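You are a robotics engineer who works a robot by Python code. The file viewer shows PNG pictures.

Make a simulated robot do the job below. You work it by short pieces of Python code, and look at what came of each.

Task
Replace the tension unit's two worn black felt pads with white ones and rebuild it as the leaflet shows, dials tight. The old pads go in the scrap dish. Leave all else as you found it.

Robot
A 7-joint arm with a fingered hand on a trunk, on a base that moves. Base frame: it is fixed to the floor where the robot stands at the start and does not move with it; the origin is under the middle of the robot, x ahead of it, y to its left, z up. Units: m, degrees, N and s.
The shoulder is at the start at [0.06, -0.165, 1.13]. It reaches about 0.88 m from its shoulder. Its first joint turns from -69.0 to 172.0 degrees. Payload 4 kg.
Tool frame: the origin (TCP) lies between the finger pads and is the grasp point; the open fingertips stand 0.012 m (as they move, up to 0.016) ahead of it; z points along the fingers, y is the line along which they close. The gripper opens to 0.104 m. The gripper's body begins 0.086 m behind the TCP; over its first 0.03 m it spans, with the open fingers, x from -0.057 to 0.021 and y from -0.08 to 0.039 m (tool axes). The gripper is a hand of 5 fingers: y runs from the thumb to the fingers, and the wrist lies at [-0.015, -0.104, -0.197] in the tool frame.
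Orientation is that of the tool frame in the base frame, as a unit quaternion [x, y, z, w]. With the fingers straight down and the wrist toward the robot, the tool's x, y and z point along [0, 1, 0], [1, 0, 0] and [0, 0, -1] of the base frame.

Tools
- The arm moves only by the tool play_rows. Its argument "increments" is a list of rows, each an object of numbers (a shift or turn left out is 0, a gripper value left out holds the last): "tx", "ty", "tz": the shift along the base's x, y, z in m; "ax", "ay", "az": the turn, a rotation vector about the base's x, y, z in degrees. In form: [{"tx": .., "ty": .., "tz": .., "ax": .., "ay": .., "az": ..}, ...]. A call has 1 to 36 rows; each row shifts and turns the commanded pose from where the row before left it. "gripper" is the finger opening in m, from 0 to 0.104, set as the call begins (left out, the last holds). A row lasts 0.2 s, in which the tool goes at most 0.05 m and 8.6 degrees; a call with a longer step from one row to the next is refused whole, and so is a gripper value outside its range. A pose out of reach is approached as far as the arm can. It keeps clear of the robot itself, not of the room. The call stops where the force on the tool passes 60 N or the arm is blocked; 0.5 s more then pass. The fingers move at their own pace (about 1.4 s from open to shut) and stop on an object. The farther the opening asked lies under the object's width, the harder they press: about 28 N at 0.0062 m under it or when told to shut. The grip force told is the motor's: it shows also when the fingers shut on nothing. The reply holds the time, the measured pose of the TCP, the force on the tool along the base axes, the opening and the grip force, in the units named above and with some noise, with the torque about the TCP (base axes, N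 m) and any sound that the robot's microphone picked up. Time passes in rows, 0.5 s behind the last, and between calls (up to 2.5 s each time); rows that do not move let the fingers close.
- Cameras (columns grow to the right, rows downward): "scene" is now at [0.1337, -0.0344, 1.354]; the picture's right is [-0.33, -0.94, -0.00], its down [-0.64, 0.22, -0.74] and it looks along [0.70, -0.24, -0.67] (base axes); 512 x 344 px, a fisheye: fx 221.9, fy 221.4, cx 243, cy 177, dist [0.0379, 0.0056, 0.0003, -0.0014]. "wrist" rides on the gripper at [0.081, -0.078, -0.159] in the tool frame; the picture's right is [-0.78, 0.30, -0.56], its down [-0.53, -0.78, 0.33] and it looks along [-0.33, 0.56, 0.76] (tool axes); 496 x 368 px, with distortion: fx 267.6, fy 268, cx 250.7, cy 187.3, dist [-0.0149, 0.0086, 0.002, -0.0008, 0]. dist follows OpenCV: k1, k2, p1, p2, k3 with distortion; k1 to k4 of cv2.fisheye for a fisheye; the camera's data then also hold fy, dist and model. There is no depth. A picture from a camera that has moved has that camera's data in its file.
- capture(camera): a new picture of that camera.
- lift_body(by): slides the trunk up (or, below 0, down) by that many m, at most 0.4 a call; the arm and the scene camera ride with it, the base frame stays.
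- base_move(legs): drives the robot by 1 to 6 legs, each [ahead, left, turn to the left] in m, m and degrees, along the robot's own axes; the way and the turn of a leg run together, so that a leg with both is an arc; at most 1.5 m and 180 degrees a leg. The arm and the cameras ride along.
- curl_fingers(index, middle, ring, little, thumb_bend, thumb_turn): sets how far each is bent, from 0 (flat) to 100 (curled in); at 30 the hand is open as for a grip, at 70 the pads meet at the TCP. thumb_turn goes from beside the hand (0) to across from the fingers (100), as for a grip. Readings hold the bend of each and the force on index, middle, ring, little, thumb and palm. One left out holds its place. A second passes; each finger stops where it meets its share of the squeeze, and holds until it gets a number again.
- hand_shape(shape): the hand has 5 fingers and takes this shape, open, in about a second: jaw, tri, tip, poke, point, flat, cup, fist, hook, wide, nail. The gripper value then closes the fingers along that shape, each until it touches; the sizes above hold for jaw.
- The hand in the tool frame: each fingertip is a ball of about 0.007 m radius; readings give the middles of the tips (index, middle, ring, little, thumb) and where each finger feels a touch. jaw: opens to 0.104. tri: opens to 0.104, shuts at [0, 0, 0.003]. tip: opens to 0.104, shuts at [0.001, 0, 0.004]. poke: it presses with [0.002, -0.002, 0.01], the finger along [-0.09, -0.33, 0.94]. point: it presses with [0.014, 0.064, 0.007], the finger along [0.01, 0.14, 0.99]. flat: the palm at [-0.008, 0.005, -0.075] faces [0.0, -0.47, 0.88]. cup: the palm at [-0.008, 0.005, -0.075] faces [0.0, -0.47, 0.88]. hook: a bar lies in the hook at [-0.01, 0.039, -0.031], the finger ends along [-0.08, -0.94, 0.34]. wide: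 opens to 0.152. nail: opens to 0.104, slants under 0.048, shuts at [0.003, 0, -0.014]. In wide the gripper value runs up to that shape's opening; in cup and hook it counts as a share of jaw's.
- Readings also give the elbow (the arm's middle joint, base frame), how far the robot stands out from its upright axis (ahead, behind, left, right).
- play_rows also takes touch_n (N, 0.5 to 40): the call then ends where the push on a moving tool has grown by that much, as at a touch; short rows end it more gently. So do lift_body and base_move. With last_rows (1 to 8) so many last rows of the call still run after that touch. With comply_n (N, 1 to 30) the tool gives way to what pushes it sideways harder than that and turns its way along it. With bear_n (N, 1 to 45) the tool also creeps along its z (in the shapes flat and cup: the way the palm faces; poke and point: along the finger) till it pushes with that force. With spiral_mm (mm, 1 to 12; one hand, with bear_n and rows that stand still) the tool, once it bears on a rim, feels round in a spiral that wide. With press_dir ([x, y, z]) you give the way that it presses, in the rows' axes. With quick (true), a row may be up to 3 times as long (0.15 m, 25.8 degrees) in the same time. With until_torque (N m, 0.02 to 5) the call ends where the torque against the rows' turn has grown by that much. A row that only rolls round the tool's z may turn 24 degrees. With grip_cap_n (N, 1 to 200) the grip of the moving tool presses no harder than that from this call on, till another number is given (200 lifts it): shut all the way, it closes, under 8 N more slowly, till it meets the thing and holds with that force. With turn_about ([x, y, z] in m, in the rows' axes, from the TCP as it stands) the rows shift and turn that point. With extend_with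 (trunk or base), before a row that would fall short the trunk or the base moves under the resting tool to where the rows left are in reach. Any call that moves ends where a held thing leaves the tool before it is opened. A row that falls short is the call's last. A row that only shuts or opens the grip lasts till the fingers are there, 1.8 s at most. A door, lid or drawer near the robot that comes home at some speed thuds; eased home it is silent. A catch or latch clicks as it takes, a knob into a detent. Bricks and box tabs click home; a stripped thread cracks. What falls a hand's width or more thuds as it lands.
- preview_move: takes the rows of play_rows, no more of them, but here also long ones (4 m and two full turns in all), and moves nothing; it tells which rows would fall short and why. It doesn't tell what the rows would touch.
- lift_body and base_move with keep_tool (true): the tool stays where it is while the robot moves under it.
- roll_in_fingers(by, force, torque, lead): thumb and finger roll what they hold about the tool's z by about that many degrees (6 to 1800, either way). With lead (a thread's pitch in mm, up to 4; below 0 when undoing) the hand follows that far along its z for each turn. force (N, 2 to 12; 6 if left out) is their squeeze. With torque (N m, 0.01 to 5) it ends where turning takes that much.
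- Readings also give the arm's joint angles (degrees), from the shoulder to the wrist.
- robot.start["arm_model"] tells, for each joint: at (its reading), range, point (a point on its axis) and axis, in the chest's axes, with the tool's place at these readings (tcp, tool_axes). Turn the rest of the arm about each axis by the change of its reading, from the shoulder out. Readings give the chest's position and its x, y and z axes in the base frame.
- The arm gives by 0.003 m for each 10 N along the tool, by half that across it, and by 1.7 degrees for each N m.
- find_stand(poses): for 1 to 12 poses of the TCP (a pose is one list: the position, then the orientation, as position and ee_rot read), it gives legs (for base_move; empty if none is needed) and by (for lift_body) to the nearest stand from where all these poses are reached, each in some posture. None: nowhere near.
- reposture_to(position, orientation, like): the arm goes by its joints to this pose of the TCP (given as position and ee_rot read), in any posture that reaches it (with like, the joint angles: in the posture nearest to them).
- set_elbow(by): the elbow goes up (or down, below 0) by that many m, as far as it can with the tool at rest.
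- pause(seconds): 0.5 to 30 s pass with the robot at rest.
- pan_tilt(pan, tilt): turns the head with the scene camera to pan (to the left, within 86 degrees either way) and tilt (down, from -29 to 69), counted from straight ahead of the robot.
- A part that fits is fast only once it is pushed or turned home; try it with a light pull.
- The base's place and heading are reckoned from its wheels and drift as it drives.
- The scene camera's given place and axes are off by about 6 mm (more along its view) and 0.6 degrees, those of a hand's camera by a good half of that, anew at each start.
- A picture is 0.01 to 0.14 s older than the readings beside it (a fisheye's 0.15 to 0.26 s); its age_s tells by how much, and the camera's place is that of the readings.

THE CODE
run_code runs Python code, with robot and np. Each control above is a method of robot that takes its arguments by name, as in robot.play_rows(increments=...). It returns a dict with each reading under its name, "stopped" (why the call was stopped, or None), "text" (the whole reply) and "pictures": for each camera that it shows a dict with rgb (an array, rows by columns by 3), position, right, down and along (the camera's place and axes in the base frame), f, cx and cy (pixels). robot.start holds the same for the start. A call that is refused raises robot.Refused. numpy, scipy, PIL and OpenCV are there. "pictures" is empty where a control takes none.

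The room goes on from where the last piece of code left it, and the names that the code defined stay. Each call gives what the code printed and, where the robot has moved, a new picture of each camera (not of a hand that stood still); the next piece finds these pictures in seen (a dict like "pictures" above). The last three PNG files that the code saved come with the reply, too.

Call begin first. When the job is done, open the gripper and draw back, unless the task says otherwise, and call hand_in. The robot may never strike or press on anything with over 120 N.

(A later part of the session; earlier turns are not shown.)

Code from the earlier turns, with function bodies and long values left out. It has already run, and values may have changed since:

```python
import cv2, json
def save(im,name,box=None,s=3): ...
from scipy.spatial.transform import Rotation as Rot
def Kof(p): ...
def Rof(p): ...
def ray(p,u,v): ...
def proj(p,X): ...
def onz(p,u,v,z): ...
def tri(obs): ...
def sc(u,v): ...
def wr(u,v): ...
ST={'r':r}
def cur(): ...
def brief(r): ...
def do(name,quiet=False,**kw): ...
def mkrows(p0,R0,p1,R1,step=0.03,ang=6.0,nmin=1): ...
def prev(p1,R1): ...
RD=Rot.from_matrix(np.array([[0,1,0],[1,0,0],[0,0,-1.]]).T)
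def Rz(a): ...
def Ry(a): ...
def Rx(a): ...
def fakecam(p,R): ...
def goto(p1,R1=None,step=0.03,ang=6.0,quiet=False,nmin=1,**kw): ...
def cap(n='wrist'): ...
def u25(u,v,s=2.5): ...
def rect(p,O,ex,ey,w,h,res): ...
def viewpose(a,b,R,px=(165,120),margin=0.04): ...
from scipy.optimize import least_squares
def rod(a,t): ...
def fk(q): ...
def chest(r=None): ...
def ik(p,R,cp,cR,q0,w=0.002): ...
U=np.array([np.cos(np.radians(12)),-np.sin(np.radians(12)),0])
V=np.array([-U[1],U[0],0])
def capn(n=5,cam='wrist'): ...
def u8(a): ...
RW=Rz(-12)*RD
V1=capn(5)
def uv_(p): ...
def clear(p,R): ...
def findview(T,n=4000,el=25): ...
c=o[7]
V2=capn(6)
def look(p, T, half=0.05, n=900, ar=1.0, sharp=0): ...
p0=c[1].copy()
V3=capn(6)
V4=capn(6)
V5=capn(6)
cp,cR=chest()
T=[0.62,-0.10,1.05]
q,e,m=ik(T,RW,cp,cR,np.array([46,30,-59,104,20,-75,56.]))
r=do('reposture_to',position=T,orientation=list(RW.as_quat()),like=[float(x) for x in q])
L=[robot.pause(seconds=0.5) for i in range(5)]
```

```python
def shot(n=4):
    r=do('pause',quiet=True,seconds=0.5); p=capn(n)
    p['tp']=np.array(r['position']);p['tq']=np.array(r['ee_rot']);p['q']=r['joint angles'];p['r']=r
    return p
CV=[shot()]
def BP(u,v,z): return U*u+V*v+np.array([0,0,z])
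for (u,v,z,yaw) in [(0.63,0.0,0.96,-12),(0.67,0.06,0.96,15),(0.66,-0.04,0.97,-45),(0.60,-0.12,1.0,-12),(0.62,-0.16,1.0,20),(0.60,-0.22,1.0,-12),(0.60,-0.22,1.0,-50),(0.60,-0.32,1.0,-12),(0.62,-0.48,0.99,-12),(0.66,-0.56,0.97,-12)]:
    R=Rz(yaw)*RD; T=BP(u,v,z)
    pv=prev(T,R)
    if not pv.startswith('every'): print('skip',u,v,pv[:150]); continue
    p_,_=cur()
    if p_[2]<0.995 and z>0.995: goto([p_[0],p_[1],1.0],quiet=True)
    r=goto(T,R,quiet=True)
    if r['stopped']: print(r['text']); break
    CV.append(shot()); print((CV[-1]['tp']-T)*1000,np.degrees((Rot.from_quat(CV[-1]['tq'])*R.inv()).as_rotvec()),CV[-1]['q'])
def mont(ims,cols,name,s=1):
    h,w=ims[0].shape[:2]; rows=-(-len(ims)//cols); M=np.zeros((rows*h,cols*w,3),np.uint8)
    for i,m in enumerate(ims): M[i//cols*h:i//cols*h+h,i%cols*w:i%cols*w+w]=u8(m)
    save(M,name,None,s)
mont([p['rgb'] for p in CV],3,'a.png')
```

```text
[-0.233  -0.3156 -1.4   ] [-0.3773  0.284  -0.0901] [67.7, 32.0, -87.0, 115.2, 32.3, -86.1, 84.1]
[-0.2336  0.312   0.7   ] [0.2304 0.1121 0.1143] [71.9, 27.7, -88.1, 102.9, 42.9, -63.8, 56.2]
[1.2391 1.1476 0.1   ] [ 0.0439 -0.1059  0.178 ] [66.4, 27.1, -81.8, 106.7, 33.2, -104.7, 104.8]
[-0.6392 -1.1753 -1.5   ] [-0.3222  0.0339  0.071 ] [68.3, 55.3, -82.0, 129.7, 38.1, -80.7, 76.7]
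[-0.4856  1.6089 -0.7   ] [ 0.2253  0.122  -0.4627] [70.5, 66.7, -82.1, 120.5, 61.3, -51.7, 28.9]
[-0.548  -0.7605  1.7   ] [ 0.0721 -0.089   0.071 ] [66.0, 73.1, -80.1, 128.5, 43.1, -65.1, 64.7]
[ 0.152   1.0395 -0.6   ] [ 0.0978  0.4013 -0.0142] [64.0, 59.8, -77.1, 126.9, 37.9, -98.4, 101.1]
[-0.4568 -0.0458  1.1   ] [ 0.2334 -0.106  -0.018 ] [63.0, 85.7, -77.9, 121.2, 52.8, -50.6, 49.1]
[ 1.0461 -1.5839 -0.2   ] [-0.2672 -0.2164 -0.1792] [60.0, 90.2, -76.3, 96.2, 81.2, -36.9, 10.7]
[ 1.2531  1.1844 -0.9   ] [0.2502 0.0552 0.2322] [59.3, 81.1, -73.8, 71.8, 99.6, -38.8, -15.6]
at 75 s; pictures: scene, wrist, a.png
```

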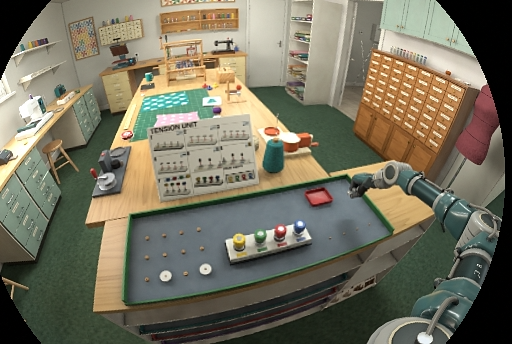

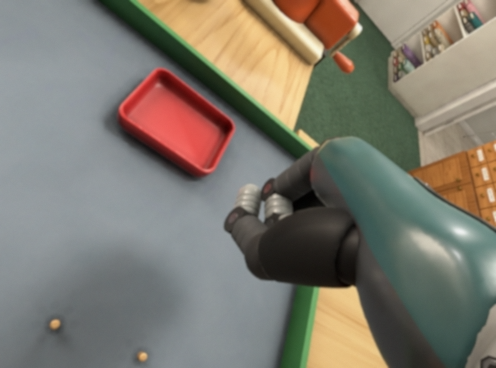

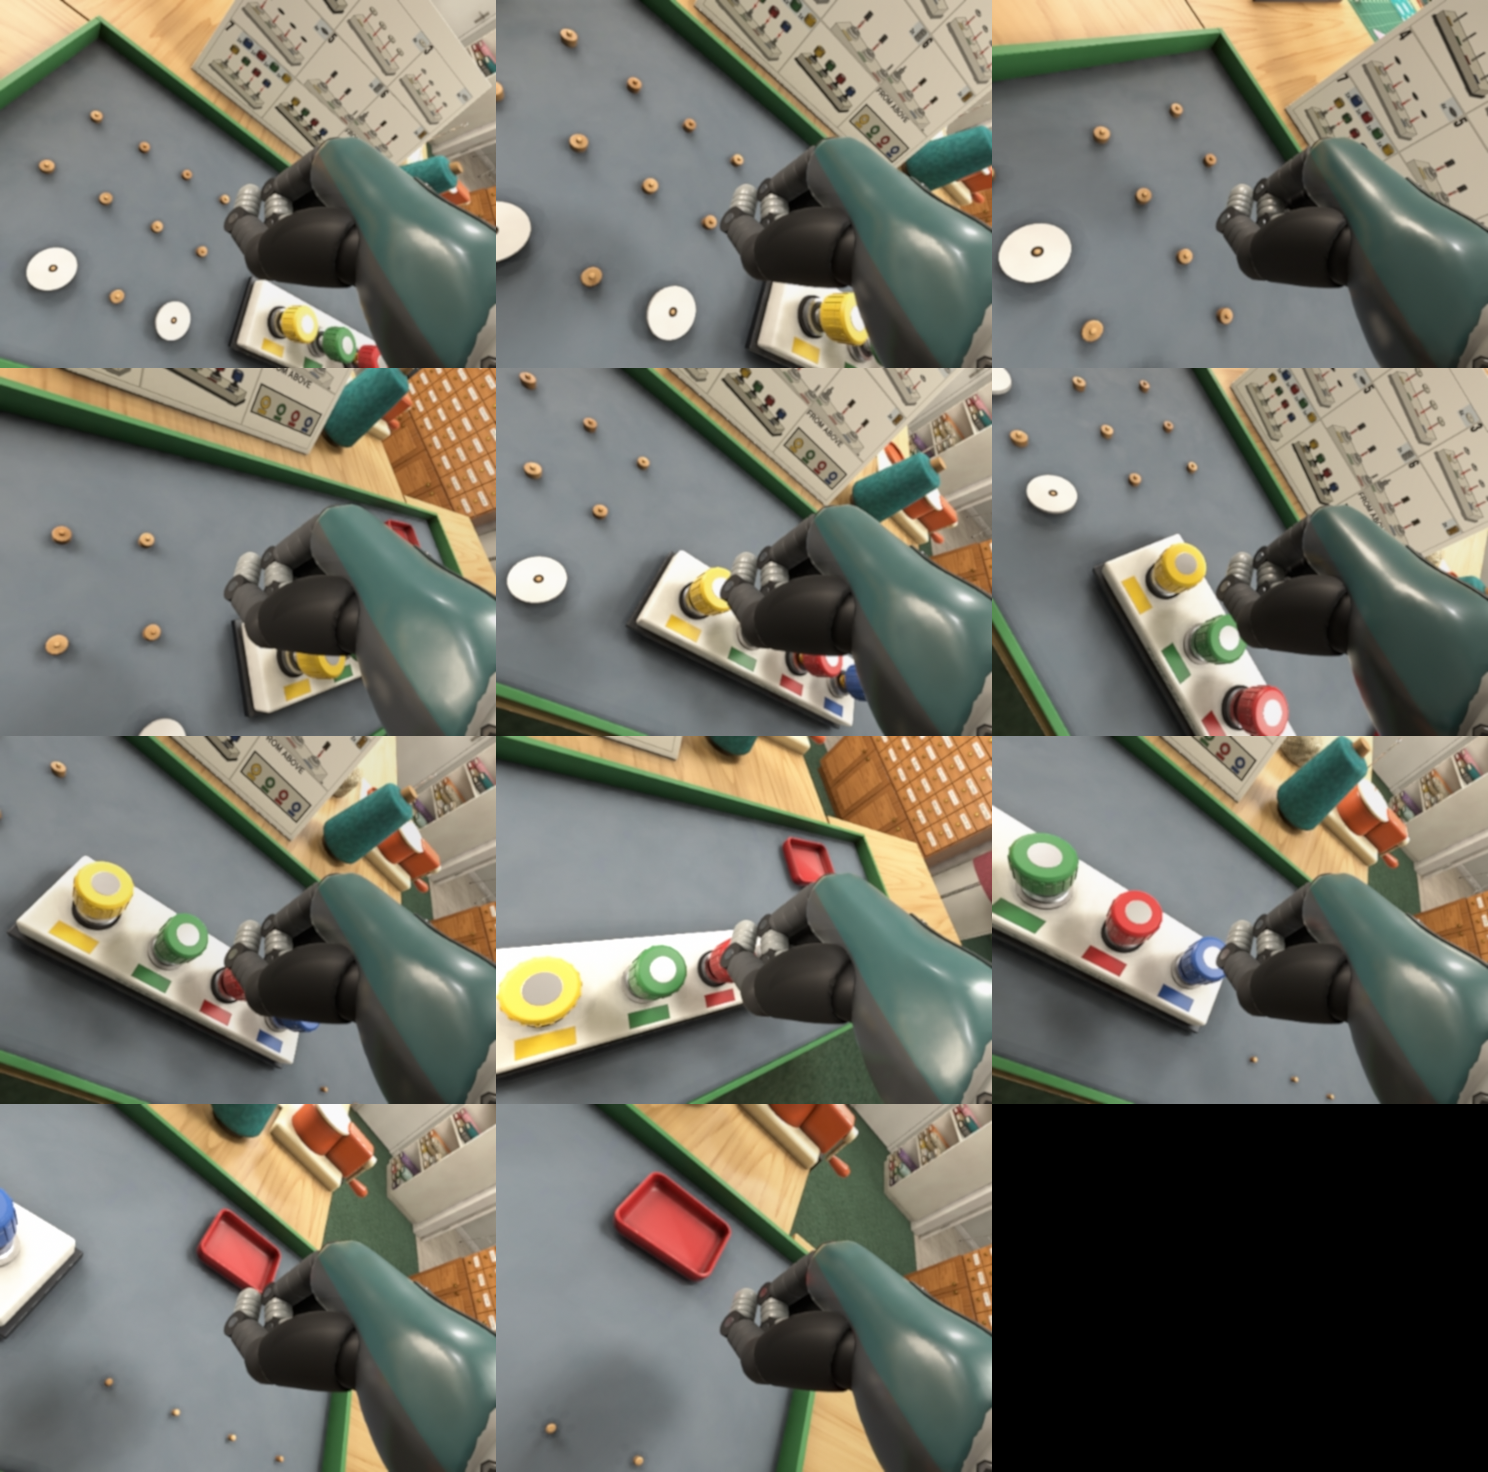

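```python
F0={}
F0['padL']=tri([(CV[0],53,268),(CV[2],1037-992,251)])[0]
F0['padR']=tri([(CV[0],173,320),(CV[1],673-496,312),(CV[4],538-496,579-368),(CV[5],1053-992,493-368)])[0]
F0['capY']=tri([(CV[5],1186-992,564-368),(CV[6],105,883-736),(CV[7],542-496,989-736)])[0]
F0['capG']=tri([(CV[5],1229-992,637-368),(CV[6],188,934-736),(CV[7],662-496,969-736),(CV[8],1045-992,855-736)])[0]
F0['capR']=tri([(CV[5],1273-992,713-368),(CV[8],1138-992,911-736),(V1,175,307)])[0]
F0['capB']=tri([(CV[8],1214-992,958-736),(V1,246,340)])[0]
F0['labY']=tri([(CV[5],1137-992,595-368),(CV[6],74,937-736),(CV[7],545-496,1044-736)])[0]
F0['labG']=tri([(CV[5],1175-992,662-368),(CV[6],151,978-736),(CV[7],649-496,1017-736)])[0]
F0['labR']=tri([(CV[8],1104-992,960-736),(CV[6],216,1013-736),(CV[7],719-496,998-736)])[0]
F0['labB']=tri([(CV[8],1176-992,998-736),(CV[6],269,1041-736),(CV[4],834-496,707-368)])[0]
zp=tri([(CV[0],117,296),(CV[1],591-496,277),(CV[2],1093-992,331)])[0][2]
for n,a in dict(p31=(96,116),p32=(144,147),p33=(187,174),p34=(224,199),p21=(46,166),p22=(105,198),p23=(157,226),p24=(202,251),p13=(117,296)).items(): F0[n]=onz(CV[0],*a,zp)
F0['pin1']=tri([(CV[9],109,1382-1104),(CV[10],551-496,1428-1104),(CV[8],1253-992,1059-736)])[0]
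F0['pin2']=tri([(CV[9],175,1412-1104),(CV[10],639-496,1461-1104),(CV[8],1295-992,1080-736)])[0]
for k,v in F0.items(): print(k,v,uv_(v))
def patch(p,X,h,res=0.0002):
    q=dict(p);q['rgb']=np.asarray(p['rgb'],np.float32)
    return rect(q,np.array(X)+U*h+V*h,-V,-U,2*h-1e-9,2*h-1e-9,res)
ALL=CV+[V1,V2,V3,V4,V5]
ims=[]
for k in ['capY','capG','capR','labY','labG','labR','padR','p13','p24']:
    for p in ALL: ims.append(patch(p,F0[k],0.024,0.0005))
mont(ims,len(ALL),'a.png')
```

```text
padL [0.593  0.0109 0.8626] [[0.5778 0.134  0.8626]]
padR [ 0.5635 -0.1128  0.9004] [[0.5746 0.0068 0.9004]]
capY [ 0.5824 -0.2343  0.9659] [[ 0.6184 -0.1081  0.9659]]
capG [ 0.566  -0.2994  0.971 ] [[ 0.6159 -0.1752  0.971 ]]
capR [ 0.5479 -0.3636  0.9791] [[ 0.6115 -0.2417  0.9791]]
capB [ 0.5349 -0.4297  0.9737] [[ 0.6125 -0.3091  0.9737]]
labY [ 0.5531 -0.2278  0.9175] [[ 0.5884 -0.1078  0.9175]]
labG [ 0.5384 -0.2944  0.9172] [[ 0.5878 -0.176   0.9172]]
labR [ 0.524  -0.3582  0.9194] [[ 0.587  -0.2414  0.9194]]
labB [ 0.5077 -0.4214  0.9271] [[ 0.5842 -0.3066  0.9271]]
p31 [0.7395 0.0318 0.9287] [[0.7167 0.1849 0.9287]]
p32 [ 0.7274 -0.0231  0.9287] [[0.7163 0.1287 0.9287]]
p33 [ 0.7163 -0.0782  0.9287] [[0.7169 0.0724 0.9287]]
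p34 [ 0.7032 -0.1319  0.9287] [[0.7152 0.0172 0.9287]]
p21 [0.6687 0.0476 0.9287] [[0.6442 0.1856 0.9287]]
p22 [ 0.657  -0.0072  0.9287] [[0.6441 0.1296 0.9287]]
p23 [ 0.6454 -0.0626  0.9287] [[0.6443 0.0729 0.9287]]
p24 [ 0.6331 -0.1175  0.9287] [[0.6437 0.0167 0.9287]]
p13 [ 0.5742 -0.0471  0.9287] [[0.5715 0.0733 0.9287]]
pin1 [ 0.469  -0.5684  0.8431] [[ 0.5769 -0.4585  0.8431]]
pin2 [ 0.4527 -0.6408  0.8478] [[ 0.576  -0.5327  0.8478]]
at 75 s; pictures: a.png
```

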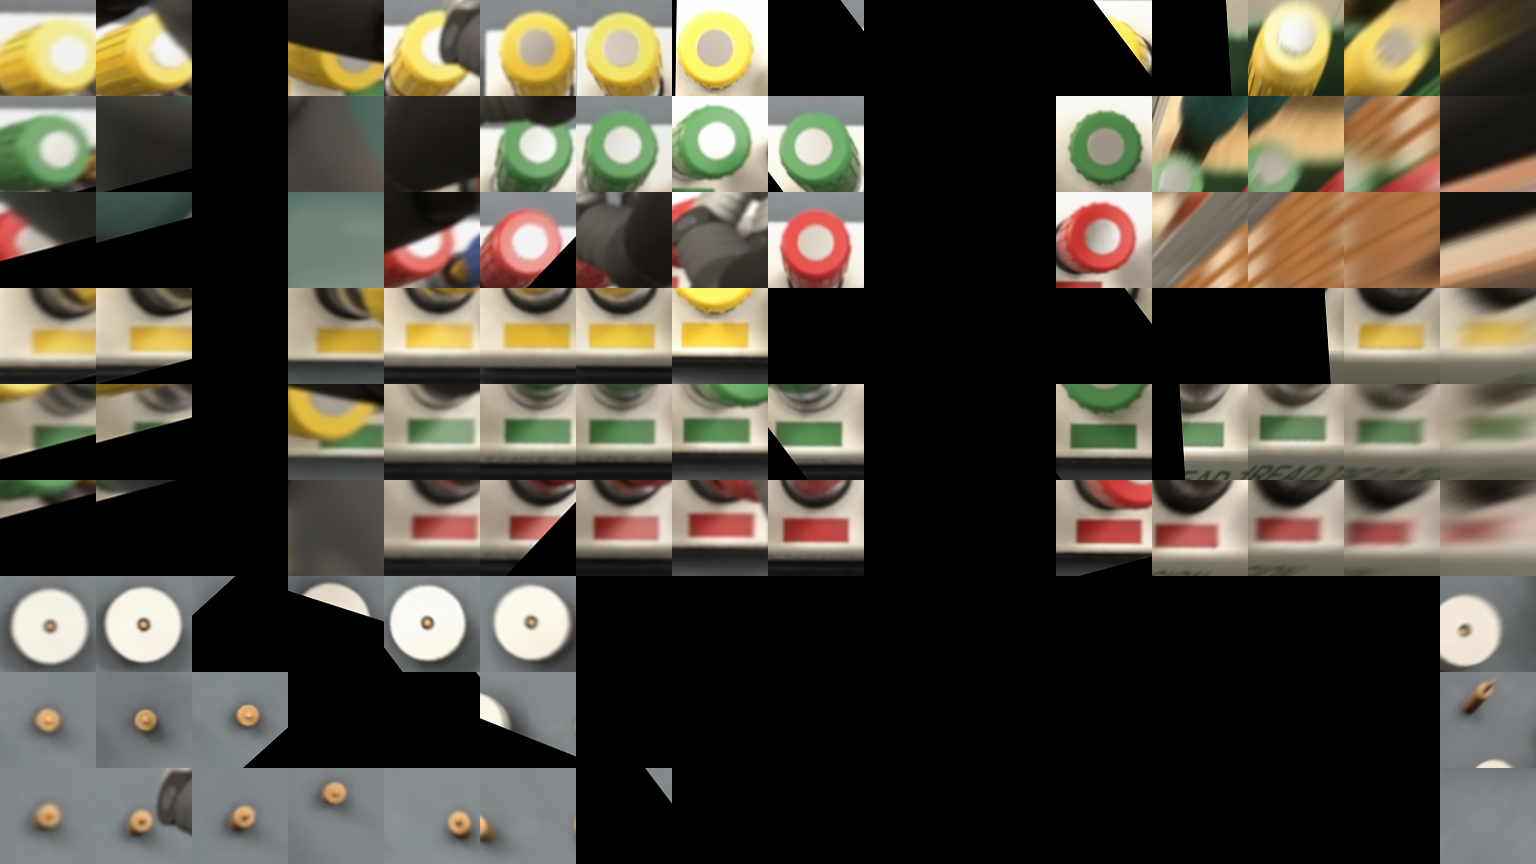

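```python
from scipy import ndimage as ndi
for n,a in dict(p31=(96,116),p32=(144,147),p33=(187,174),p34=(224,199),p21=(46,166),p22=(105,198),p23=(157,226),p24=(202,251),p13=(117,296)).items(): F0[n]=onz(CV[0],*a,0.889)
F0['padL']=onz(CV[0],53,268,0.898);F0['padR']=onz(CV[0],173,320,0.898)
F0['pin1']=onz(CV[9],109,278,0.885);F0['pin2']=onz(CV[9],175,308,0.885);F0['pin3']=onz(CV[9],231,334,0.885);F0['pin4']=onz(CV[9],279,355,0.885)
for k in ['capY','capG','capR','capB']: F0[k][2]=0.973
for k in ['labY','labG','labR','labB']: F0[k][2]=0.919
def score(k,im):
    R_,G_,B_=[im[...,i] for i in range(3)]; mx=im.max(-1);mn=im.min(-1)
    if k[:3]=='cap': return np.where(mx>70,1-(mx-mn)/(mx+1),0)
    if k=='labY': return (R_-B_)/(mx+1)
    if k=='labG': return (G_-R_)/(mx+1)
    if k=='labR': return (R_-G_)/(mx+1)
    if k=='labB': return (B_-R_)/(mx+1)
    if k[:3]=='pad': return R_/255
    return (R_-B_)/100
def detect(k,p,X):
    uv=proj(p,X)[0]
    if not(5<uv[0]<491 and 5<uv[1]<363) or (np.array(X)-p['position'])@p['along']<0.05: return None
    h=0.03;res=0.0003; im=patch(p,X,h,res); s=score(k,im); n=s.shape[0]
    valid=im.sum(-1)>3
    if k[:3]=='cap':
        sat=1-s; ring=np.percentile(sat[valid&(sat<0.99)],85) if (valid&(sat<0.99)).any() else 0; m=(sat<0.08+0.5*(min(ring,0.7)-0.08)*0.8)&valid; ar=(180e-6,330e-6)
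    elif k[:3]=='lab':
        cc=s[n//2-12:n//2+12,n//2-20:n//2+20]; hi=np.percentile(cc,70); lo={'labY':0.15,'labG':-0.04,'labR':0.05,'labB':-0.15}[k]; m=(s>(hi+lo)/2)&valid; ar=(330e-6,480e-6)
    elif k[:3]=='pad': m=ndi.binary_fill_holes(s>0.68); ar=(1000e-6,1400e-6)
    else: m=ndi.binary_fill_holes(s>0.2); ar=(90e-6,700e-6) if k[:3]!='pin' else (10e-6,200e-6)
    lab,nl=ndi.label(m); best=None
    for i in range(1,nl+1):
        mi=lab==i; a=mi.sum()*res**2
        if not ar[0]<a<ar[1]: continue
        if (ndi.binary_dilation(mi,iterations=3)&~valid).any() or mi[0].any() or mi[-1].any() or mi[:,0].any() or mi[:,-1].any(): continue
        cy,cx=ndi.center_of_mass(mi); d=np.hypot(cy-n/2,cx-n/2)*res
        if d<0.014 and (best is None or d<best[0]): best=(d,cx,cy,a)
    if best is None: return None
    P=np.array(X)+U*(h-best[2]*res)+V*(h-best[1]*res)
    return proj(p,P)[0],best[3]
OBS=[]
for i,p in enumerate(ALL):
    for k,X in F0.items():
        d=detect(k,p,X)
        if d is not None: OBS.append((i,k,d[0]))
print(len(OBS),{k:sum(o[1]==k for o in OBS) for k in F0})
ims=[]
for i,p in enumerate(ALL):
    m=u8(p['rgb']).copy()
    for j,k,uv in OBS:
        if j==i: cv2.drawMarker(m,(int(round(uv[0])),int(round(uv[1]))),(255,0,255),cv2.MARKER_CROSS,7,1)
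    ims.append(m)
mont(ims,4,'a.png')
def corr(p,x):
    q=dict(p); R=Rof(p); u_,_,vt=np.linalg.svd(R); R=u_@vt
    q['position']=np.array(p['position'])+R@x[:3]; M=R@Rot.from_rotvec(x[3:6]).as_matrix()
    q['right'],q['down'],q['along']=M.T
    if len(x)>6: q['f']=p['f']*(1+x[6]);q['fy']=p['fy']*(1+x[6]);q['cx']=p['cx']+x[7]*267;q['cy']=p['cy']+x[8]*267
    return q
def BA(ALL,OBS,F0,nx=6):
    keys=[k for k in F0 if sum(o[1]==k for o in OBS)>=2]; ob=[o for o in OBS if o[1] in keys]
    def f(z):
        C=[corr(p,z[:nx]) for p in ALL]; X=z[nx:].reshape(-1,3)
        return np.r_[np.concatenate([proj(C[i],X[keys.index(k)])[0]-uv for i,k,uv in ob]),z[:3]/0.004*0.5,z[3:nx]/0.008*0.5]
    s=least_squares(f,np.r_[np.zeros(nx),np.concatenate([F0[k] for k in keys])],loss='soft_l1',f_scale=0.5,x_scale=0.001)
    return s.x[:nx],dict(zip(keys,s.x[nx:].reshape(-1,3))),s.fun[:2*len(ob)].reshape(-1,2),ob
XC,F1,res,ob=BA(ALL,OBS,F0)
print(XC[:3]*1000,np.degrees(XC[3:6]),'rms',np.sqrt((res**2).mean()))
for k,v in F1.items(): print(k,v,uv_(v)[0])
for i in range(len(ALL)):
    rr=np.array([r_ for r_,o_ in zip(res,ob) if o_[0]==i]); 
    if len(rr): print(i,len(rr),rr.mean(0),rr.std(0))
```

```text
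111 {'padL': 2, 'padR': 4, 'capY': 4, 'capG': 6, 'capR': 3, 'capB': 1, 'labY': 9, 'labG': 5, 'labR': 7, 'labB': 3, 'p31': 3, 'p32': 5, 'p33': 6, 'p34': 7, 'p21': 2, 'p22': 4, 'p23': 7, 'p24': 7, 'p13': 5, 'pin1': 6, 'pin2': 6, 'pin3': 6, 'pin4': 3}
[ 0.243  -1.1265  8.6215] [0.2928 0.2706 0.1283] rms 0.8693181641900278
padL [0.5982 0.0058 0.8882] [0.5839 0.1301 0.8882]
padR [ 0.5702 -0.1156  0.8987] [0.5818 0.0054 0.8987]
capY [ 0.5842 -0.2382  0.9706] [ 0.621  -0.1115  0.9706]
capG [ 0.5704 -0.3031  0.9697] [ 0.621  -0.1778  0.9697]
capR [ 0.5564 -0.3683  0.9681] [ 0.6208 -0.2446  0.9681]
labY [ 0.5573 -0.2321  0.9219] [ 0.5934 -0.1111  0.9219]
labG [ 0.5435 -0.2968  0.9222] [ 0.5934 -0.1773  0.9222]
labR [ 0.5292 -0.3616  0.9208] [ 0.5929 -0.2437  0.9208]
labB [ 0.5146 -0.4259  0.9207] [ 0.5919 -0.3096  0.9207]
p31 [0.7639 0.0307 0.8977] [0.7409 0.1889 0.8977]
p32 [ 0.7534 -0.029   0.8949] [0.7429 0.1282 0.8949]
p33 [ 0.7413 -0.0892  0.893 ] [0.7436 0.0669 0.893 ]
p34 [ 0.7276 -0.1501  0.8933] [0.7429 0.0045 0.8933]
p21 [0.6892 0.0484 0.8926] [0.664  0.1906 0.8926]
p22 [ 0.6761 -0.012   0.8926] [0.6638 0.1289 0.8926]
p23 [ 0.6626 -0.0724  0.8928] [0.6632 0.067  0.8928]
p24 [ 0.6491 -0.1332  0.8935] [0.6626 0.0047 0.8935]
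p13 [ 0.5842 -0.0554  0.892 ] [0.5829 0.0673 0.892 ]
pin1 [ 0.4793 -0.5369  0.8927] [ 0.5805 -0.4256  0.8927]
pin2 [ 0.4654 -0.5979  0.8924] [ 0.5795 -0.488   0.8924]
pin3 [ 0.4522 -0.6583  0.8923] [ 0.5792 -0.5499  0.8923]
pin4 [ 0.4398 -0.7171  0.8936] [ 0.5793 -0.61    0.8936]
0 14 [-0.0354 -0.7691] [0.3215 0.344 ]
1 10 [ 1.4225 -0.0299] [0.5754 0.3752]
2 8 [-0.7552 -0.382 ] [0.3236 0.3637]
3 5 [-2.0244 -0.2068] [0.9881 0.3408]
4 10 [0.2485 0.4688] [0.6059 0.3588]
5 12 [-0.3961 -0.1432] [0.3826 0.3489]
6 8 [1.4984 0.4222] [0.6509 0.4329]
7 5 [-0.7626  0.1941] [0.2336 0.3163]
8 7 [ 0.6034 -0.9635] [0.4764 0.3944]
9 4 [0.0352 0.5373] [0.24   0.4298]
10 2 [-0.2232 -0.4464] [0.0371 0.0726]
11 4 [-1.2522  0.1157] [0.2459 0.1653]
12 5 [ 0.395  -0.6632] [0.1364 0.306 ]
13 6 [-0.5882  1.0556] [0.5061 0.4792]
14 4 [-0.0993  0.4019] [0.1778 0.3777]
15 6 [0.3592 1.556 ] [0.3259 0.4577]
at 75 s; pictures: a.png
```

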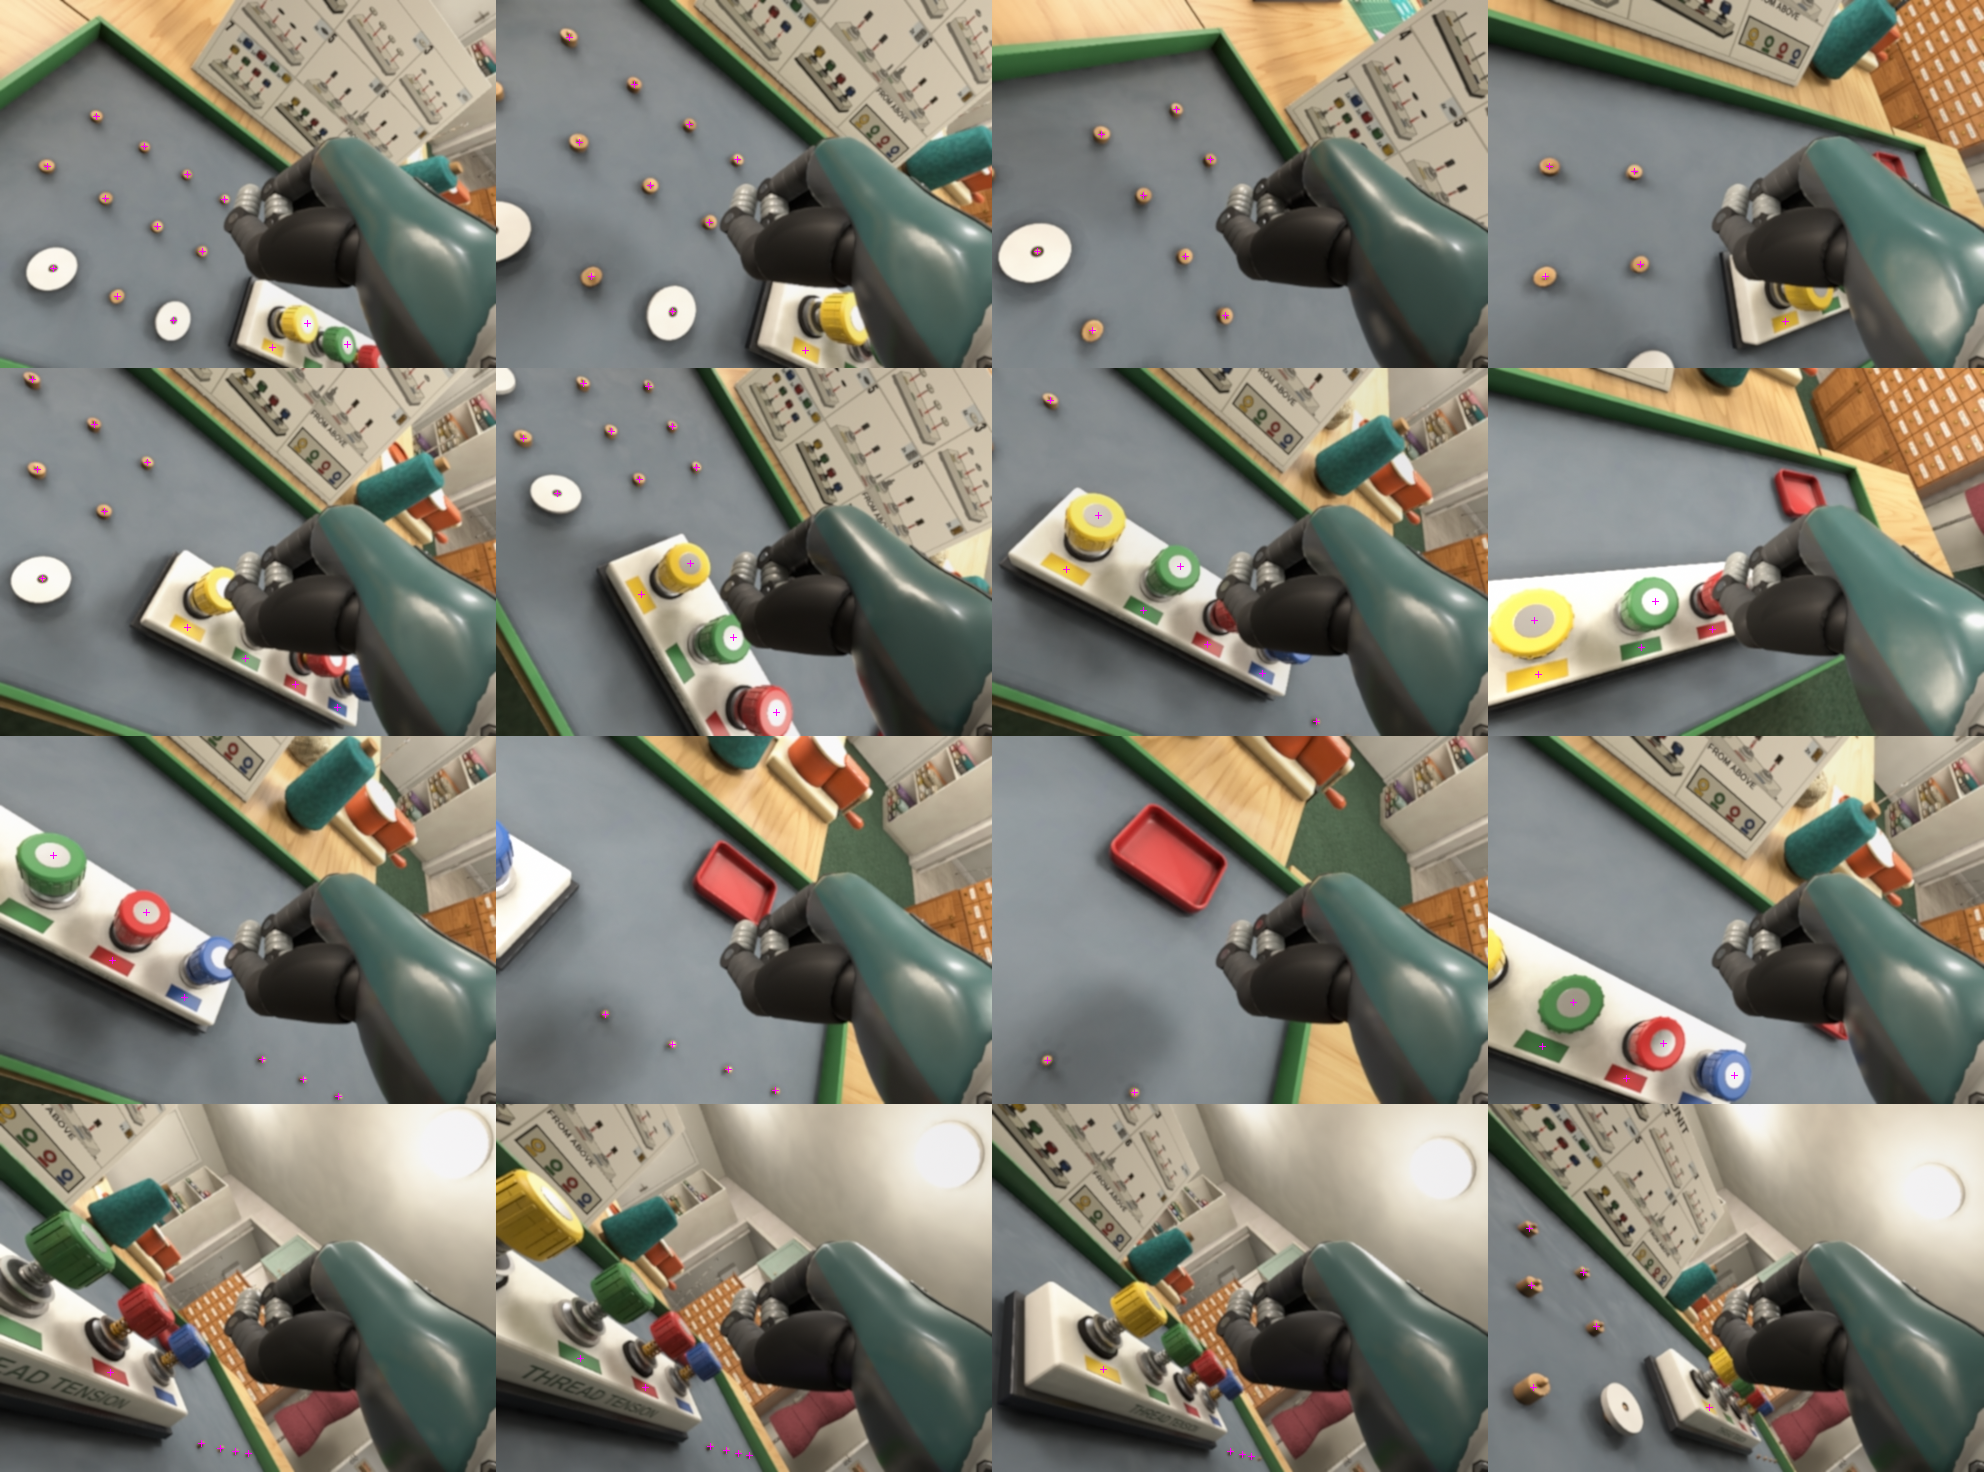

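```python
from scipy.sparse import lil_matrix
def BA2(ALL,OBS,F0,nx=6,sp=0.0008,sr=0.002,x0=None):
    keys=[k for k in F0 if sum(o[1]==k for o in OBS)>=2]; ob=[o for o in OBS if o[1] in keys]; nv=len(ALL)
    idx=[[j for j,o in enumerate(ob) if o[0]==i] for i in range(nv)]
    ki=np.array([keys.index(o[1]) for o in ob]); uvs=np.array([o[2] for o in ob])
    def f(z):
        D=z[nx:nx+6*nv].reshape(-1,6); X=z[nx+6*nv:].reshape(-1,3); out=np.zeros((len(ob),2))
        for i in range(nv):
            if idx[i]: out[idx[i]]=proj(corr(corr(ALL[i],z[:nx]),D[i]),X[ki[idx[i]]])-uvs[idx[i]]
        return np.r_[out.ravel()/0.25,z[:3]/0.005,z[3:nx]/0.008,(D/np.r_[[sp]*3,[sr]*3]).ravel()]
    s=least_squares(f,np.r_[np.zeros(nx+6*nv),np.concatenate([F0[k] for k in keys])],loss='soft_l1',f_scale=2,x_scale=0.001,max_nfev=40)
    return s.x[:nx],s.x[nx:nx+6*nv].reshape(-1,6),dict(zip(keys,s.x[nx+6*nv:].reshape(-1,3))),s.fun[:2*len(ob)].reshape(-1,2)*0.25,s.cost
OB2=[o for o in OBS if not(o[0] in(12,13,14) and o[1].startswith('pin'))]
for nx in (9,6):
    XC,DV,F1,res,cost=BA2(ALL,OB2,F0,nx)
    print(nx,XC[:3]*1000,np.degrees(XC[3:6]),XC[6:],'rms',np.sqrt((res**2).mean()),cost)
for k,v in F1.items(): print(k,v,uv_(v)[0])
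for i,d in enumerate(DV): print(i,(Rof(ALL[i])@d[:3]*1000).round(1),np.degrees(Rof(ALL[i])@d[3:]).round(2))
```

```text
9 [-0.015  -1.5064  8.7881] [0.1223 0.0163 0.0019] [-0.0004 -0.0003 -0.0017] rms 0.07137019450390134 24.20454442529965
6 [ 0.1028 -1.3897  8.7194] [ 0.0657  0.0075 -0.0027] [] rms 0.07303723129035791 24.534089186299788
padL [0.596  0.0062 0.8972] [0.5817 0.13   0.8972]
padR [ 0.5695 -0.1153  0.8986] [0.581  0.0056 0.8986]
capY [ 0.5839 -0.2374  0.9695] [ 0.6205 -0.1108  0.9695]
capG [ 0.5699 -0.3022  0.9693] [ 0.6203 -0.1771  0.9693]
capR [ 0.5557 -0.3671  0.969 ] [ 0.6198 -0.2436  0.969 ]
labY [ 0.5566 -0.2313  0.9207] [ 0.5925 -0.1105  0.9207]
labG [ 0.5424 -0.296   0.9203] [ 0.5921 -0.1768  0.9203]
labR [ 0.5284 -0.3606  0.9202] [ 0.5918 -0.2429  0.9202]
labB [ 0.5139 -0.4252  0.9215] [ 0.591  -0.309   0.9215]
p31 [0.7676 0.0331 0.8906] [0.7439 0.1919 0.8906]
p32 [ 0.7533 -0.028   0.892 ] [0.7427 0.1292 0.892 ]
p33 [ 0.74   -0.0887  0.8922] [0.7423 0.0671 0.8922]
p34 [ 0.7267 -0.1494  0.8922] [0.7419 0.005  0.8922]
p21 [0.6883 0.0501 0.8912] [0.6628 0.1921 0.8912]
p22 [ 0.6748 -0.0109  0.8918] [0.6623 0.1297 0.8918]
p23 [ 0.6613 -0.0717  0.8922] [0.6618 0.0674 0.8922]
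p24 [ 0.6482 -0.1323  0.8923] [0.6615 0.0053 0.8923]
p13 [ 0.5828 -0.0547  0.892 ] [0.5814 0.0677 0.892 ]
pin1 [ 0.4777 -0.5366  0.8917] [ 0.5788 -0.4255  0.8917]
pin2 [ 0.4644 -0.5971  0.8914] [ 0.5784 -0.4875  0.8914]
pin3 [ 0.4512 -0.658   0.891 ] [ 0.5781 -0.5498  0.891 ]
0 [0.9 0.3 0.1] [-0.04 -0.03  0.08]
1 [ 0.3 -1.  -0.6] [-0.05 -0.04 -0.02]
2 [-0.2  1.2 -0. ] [0.05 0.02 0.09]
3 [0.  0.8 0.2] [ 0.04  0.02 -0.  ]
4 [ 0.2 -0.7 -0.7] [ 0.02  0.01 -0.05]
5 [-0.1  0.5  0.7] [ 0.03 -0.05  0.03]
6 [-0.6 -0.7  1.9] [-0.08 -0.03 -0.  ]
7 [-0.3  0.1 -0.4] [ 0.01 -0.   -0.03]
8 [ 1.  -0.1  0.3] [ 0.02 -0.08 -0.07]
9 [-0.5 -0.1  0.1] [-0.02  0.04 -0.  ]
10 [ 0.3  0.2 -0.1] [ 0.02 -0.02  0.01]
11 [ 0.1  0.6 -0.4] [0.06 0.   0.03]
12 [ 0.1 -0.2  0.4] [-0.03 -0.01 -0.  ]
13 [-0.7  0.1 -0.9] [ 0.05  0.04 -0.03]
14 [-0.1  0.  -0.2] [ 0.01  0.01 -0.01]
15 [-0.4 -1.4 -0.3] [ 0.06  0.03 -0.1 ]
at 75 s; pictures: none, as the robot has not moved
```

```python
AC=[corr(corr(p,XC),d) for p,d in zip(ALL,DV)]
def circ(X,r,z,n=80):
    t=np.linspace(0,2*np.pi,n); return np.c_[X[0]+r*np.cos(t),X[1]+r*np.sin(t),np.full(n,z)]
def lookov(p,T,half,n,curves=(),ar=1.0,sharp=1.0):
    im=look(p,T,half,n,ar,sharp).copy()
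    o=np.array(p['position']); d=np.array(T)-o; L=np.linalg.norm(d); d/=L
    ex=np.cross(d,[0,0,1]) if abs(d[2])<0.98 else -V.copy(); ex=ex-d*(ex@d); ex/=np.linalg.norm(ex); ey=np.cross(d,ex)
    for C,col in curves:
        w=np.atleast_2d(C)-o; w=w*(L/(w@d))[:,None]
        xy=np.c_[(w@ex+half),(w@ey+half*ar)]*n/(2*half)
        if len(xy)==1: cv2.drawMarker(im,tuple(int(round(a)) for a in xy[0]),col,cv2.MARKER_CROSS,12,1)
        else:
            for a in xy: cv2.circle(im,(int(round(a[0])),int(round(a[1]))),1,col,-1)
    return im
M_=(255,0,255);C_=(0,255,255);G_=(0,255,0)
def stackc(X): return [(circ(X,0.019,0.9204),M_),(circ(X,0.019,0.9244),M_),(circ(X,0.016,0.9254),G_),(circ(X,0.016,0.9334),C_),(circ(X,0.0068,0.932),G_),(circ(X,0.018,0.9475),M_),(circ(X,0.0165,0.9693),M_)]
a=lookov(AC[13],[*F1['capG'][:2],0.945],0.03,700,stackc(F1['capG']),1.3)
b=lookov(AC[14],[*F1['capY'][:2],0.945],0.03,700,stackc(F1['capY']),1.3)
mont([a,b],2,'a.png')
X=F1['p13'];Y=F1['padR']
a=lookov(AC[15],[*X[:2],0.893],0.025,700,[(circ(X,0.006,0.886),M_),(circ(X,0.006,0.896),M_),(circ(X,0.002,0.900,20),C_)])
b=lookov(AC[15],[*Y[:2],0.893],0.025,700,[(circ(Y,0.019,0.896),M_),(circ(Y,0.019,0.900),M_),(circ(Y,0.0035,0.900,20),C_)])
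mont([a,b],2,'b.png')
```

```text
at 75 s; pictures: a.png, b.png
```

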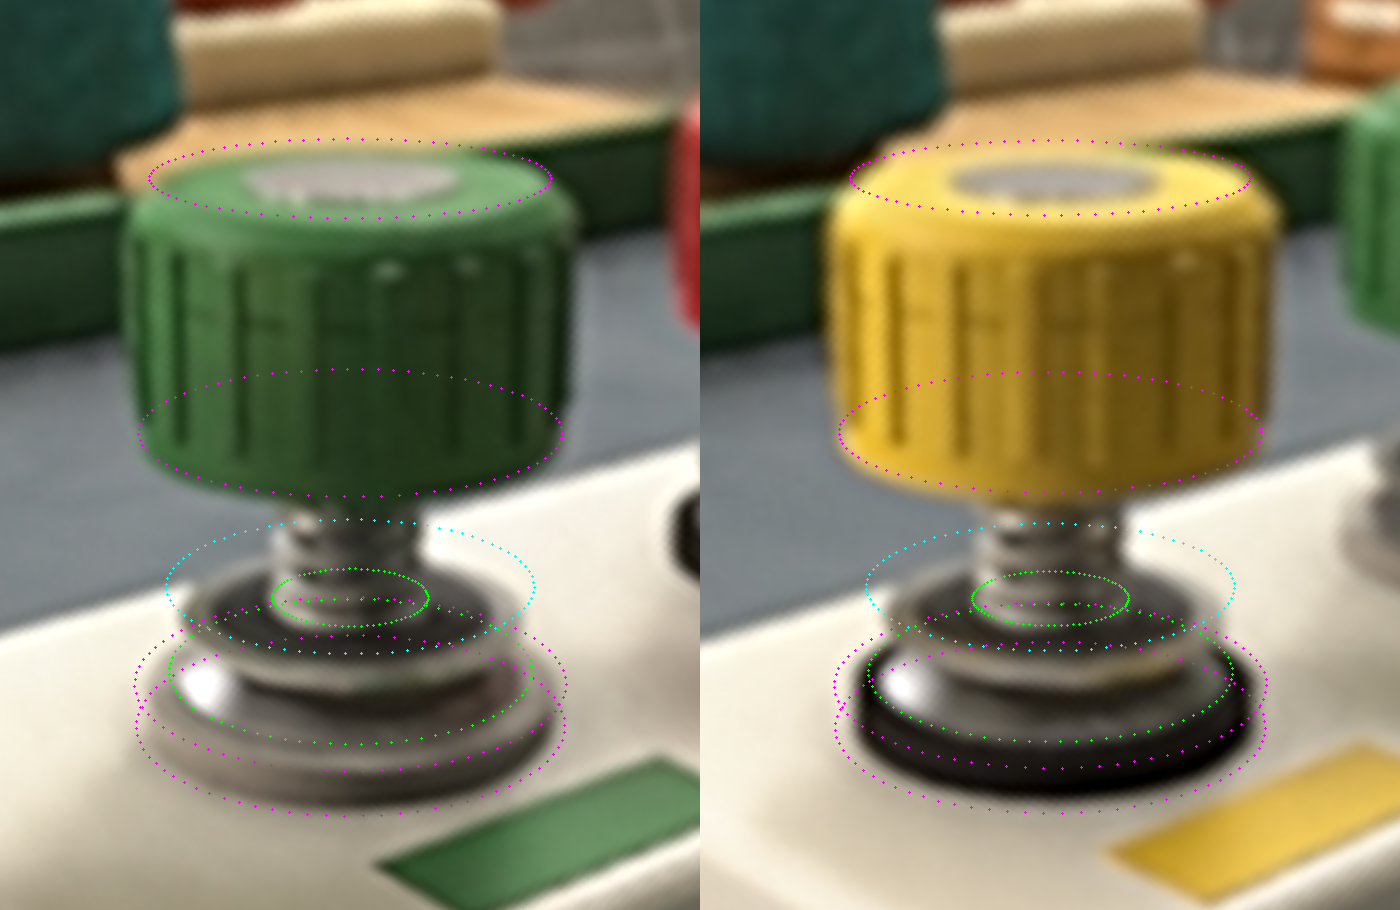

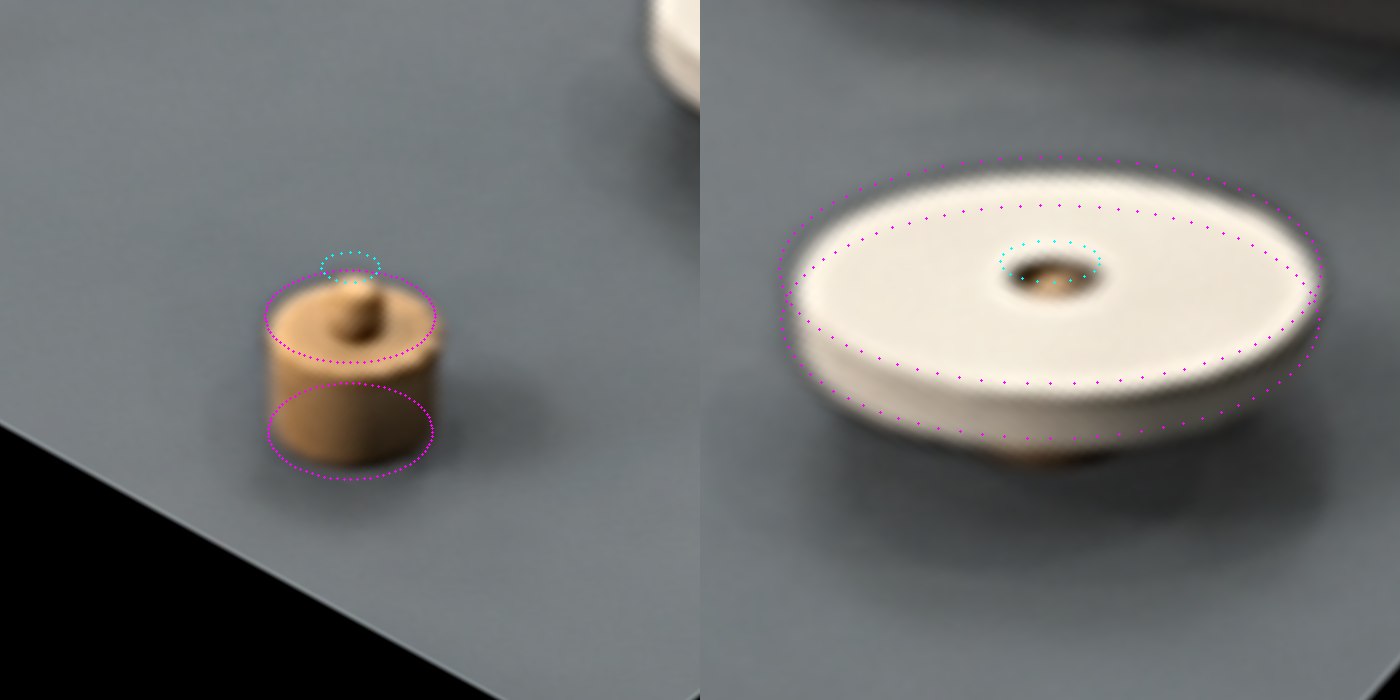

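```python
r=goto(BP(0.62,-0.46,1.0),RW)
def grip(w,n=2,**kw): return do('play_rows',quiet=True,increments=[{}]*n,gripper=w,**kw)
FT={}
ims=[]
for sh in ('tip','nail','tri'):
    do('hand_shape',shape=sh,quiet=True)
    for w in (0.06,0.048,0.042,0.036,0.03,0.022,0.013,0.0):
        r=grip(w,5); FT[sh,w]=np.array(r['fingertips']); print(sh,w,r['width'],r['bend'],(FT[sh,w]*1000).round(1).tolist())
        if w in(0.048,0.036,0.013): ims.append(cap()['rgb'][110:330,160:380])
mont(ims,3,'a.png',2)
grip(0.06)
```

```text
t 76.7 pos [0.5086, -0.5801, 0.9993] q [0.777, 0.63, 0.001, 0.0] F [-0.3, -0.6, 0.7] T [-0.01, 0.01, -0.02] w 0.0 g 0.1 stop None
tip 0.06 0.0607 [46.0, 93.0, 95.0, 96.0, 46.0, 100.0] [[0.6, 37.5, 4.1], [-9.4, -2.6, -47.1], [-25.1, -6.6, -55.5], [-37.7, -8.3, -62.6], [0.6, -38.0, 3.3]]
tip 0.048 0.0477 [51.0, 93.0, 95.0, 96.0, 52.0, 100.0] [[-0.2, 30.9, 4.3], [-8.9, -3.7, -47.5], [-25.4, -7.0, -54.3], [-36.9, -7.8, -61.6], [-0.4, -32.6, 3.4]]
tip 0.042 0.0398 [53.0, 93.0, 95.0, 96.0, 55.0, 100.0] [[0.7, 28.1, 3.8], [-8.9, -3.7, -47.5], [-25.3, -6.6, -56.0], [-36.9, -7.8, -61.6], [0.0, -29.1, 2.7]]
tip 0.036 0.0345 [55.0, 93.0, 95.0, 96.0, 57.0, 100.0] [[0.7, 24.9, 4.4], [-8.9, -3.7, -47.5], [-24.6, -7.2, -54.8], [-36.9, -7.8, -61.6], [0.5, -25.3, 3.3]]
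tip 0.03 0.0285 [58.0, 93.0, 95.0, 96.0, 59.0, 100.0] [[0.3, 22.6, 4.4], [-8.9, -3.7, -47.5], [-24.6, -7.2, -54.8], [-36.9, -7.8, -61.6], [-0.2, -23.2, 3.4]]
tip 0.022 0.021 [61.0, 93.0, 95.0, 96.0, 62.0, 100.0] [[-0.1, 19.2, 3.9], [-8.9, -3.7, -47.5], [-24.6, -7.2, -54.8], [-36.9, -7.8, -61.6], [0.1, -18.1, 2.6]]
tip 0.013 0.0123 [65.0, 93.0, 95.0, 96.0, 67.0, 100.0] [[1.3, 13.6, 3.9], [-8.5, -2.3, -46.6], [-24.6, -7.2, -54.8], [-36.9, -7.8, -61.6], [-0.2, -13.6, 3.2]]
tip 0.0 0.0002 [70.0, 99.0, 100.0, 100.0, 70.0, 100.0] [[1.6, 3.4, 4.4], [-9.3, -3.2, -56.2], [-23.8, -5.5, -63.8], [-36.2, -7.4, -69.1], [-4.2, -2.3, 1.2]]
nail 0.06 0.0603 [50.0, 93.0, 95.0, 96.0, 38.0, 100.0] [[0.1, 36.9, -5.1], [-8.9, -3.8, -46.9], [-25.3, -7.2, -55.7], [-35.5, -7.9, -61.4], [-0.3, -37.8, -5.5]]
nail 0.048 0.0488 [60.0, 93.0, 95.0, 96.0, 38.0, 100.0] [[0.7, 30.3, -13.8], [-8.9, -3.8, -46.9], [-25.3, -7.2, -55.7], [-35.5, -7.9, -61.4], [0.4, -32.5, -13.6]]
nail 0.042 0.0415 [64.0, 93.0, 95.0, 96.0, 41.0, 100.0] [[1.5, 28.1, -14.0], [-8.9, -3.8, -46.9], [-25.3, -7.2, -55.7], [-35.5, -7.9, -61.4], [0.5, -29.2, -13.7]]
nail 0.036 0.0353 [67.0, 93.0, 95.0, 96.0, 47.0, 100.0] [[2.3, 25.5, -13.1], [-8.9, -3.8, -46.9], [-24.5, -7.1, -55.5], [-35.5, -7.9, -61.4], [2.2, -26.1, -14.7]]
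nail 0.03 0.0307 [70.0, 93.0, 95.0, 96.0, 50.0, 100.0] [[1.4, 21.5, -13.4], [-8.9, -3.8, -46.9], [-24.9, -7.5, -54.5], [-37.5, -7.8, -60.8], [1.7, -23.0, -15.0]]
nail 0.022 0.0214 [72.0, 93.0, 95.0, 96.0, 50.0, 100.0] [[3.4, 17.7, -14.2], [-8.9, -3.8, -46.9], [-24.9, -7.5, -54.5], [-36.1, -8.8, -61.4], [2.0, -19.3, -15.3]]
nail 0.013 0.0139 [73.0, 93.0, 95.0, 96.0, 50.0, 100.0] [[3.0, 14.3, -13.4], [-8.9, -3.8, -46.9], [-24.9, -7.5, -54.5], [-36.2, -8.4, -62.1], [3.2, -13.3, -15.1]]
nail 0.0 0.0 [77.0, 98.0, 100.0, 100.0, 51.0, 100.0] [[5.2, 3.4, -13.9], [-8.7, -4.4, -54.8], [-25.6, -6.4, -63.1], [-35.6, -7.9, -67.7], [1.7, -6.0, -15.5]]
tri 0.06 0.0585 [47.0, 47.0, 95.0, 96.0, 48.0, 100.0] [[8.0, 36.6, 3.8], [-9.0, 37.4, 3.8], [-24.2, -6.8, -55.1], [-37.2, -8.2, -62.5], [-0.2, -38.4, 2.5]]
tri 0.048 0.0479 [52.0, 51.0, 95.0, 96.0, 51.0, 100.0] [[7.8, 31.3, 4.4], [-9.8, 31.0, 4.3], [-24.2, -6.8, -55.1], [-36.2, -8.2, -62.0], [0.0, -32.0, 3.2]]
tri 0.042 0.0415 [54.0, 54.0, 95.0, 96.0, 54.0, 100.0] [[8.3, 27.5, 3.7], [-9.2, 28.3, 4.5], [-24.2, -6.8, -55.1], [-36.5, -7.7, -61.3], [-0.2, -29.6, 2.9]]
tri 0.036 0.0354 [56.0, 56.0, 95.0, 96.0, 56.0, 100.0] [[8.5, 25.0, 4.3], [-9.3, 25.2, 3.9], [-24.2, -6.8, -55.1], [-35.7, -7.1, -62.3], [-0.7, -27.3, 3.4]]
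tri 0.03 0.0294 [59.0, 59.0, 95.0, 96.0, 59.0, 100.0] [[8.3, 21.3, 4.0], [-8.9, 22.4, 3.0], [-24.2, -6.8, -55.1], [-35.7, -7.1, -62.3], [0.3, -22.8, 2.5]]
tri 0.022 0.022 [62.0, 62.0, 95.0, 96.0, 62.0, 100.0] [[9.0, 17.5, 4.1], [-8.8, 18.1, 3.7], [-24.9, -7.5, -55.7], [-37.2, -7.3, -62.3], [0.2, -19.3, 3.2]]
tri 0.013 0.0131 [65.0, 65.0, 95.0, 96.0, 65.0, 100.0] [[8.9, 14.2, 4.0], [-9.0, 13.6, 4.4], [-24.2, -7.4, -54.6], [-37.2, -7.3, -62.3], [-0.5, -13.8, 3.3]]
tri 0.0 0.0 [71.0, 72.0, 100.0, 100.0, 74.0, 100.0] [[10.8, -0.5, 3.3], [-9.2, 0.0, 2.4], [-24.2, -7.2, -63.5], [-35.5, -8.3, -69.5], [0.8, 2.2, -0.2]]
at 121 s; pictures: scene, wrist, a.png
```

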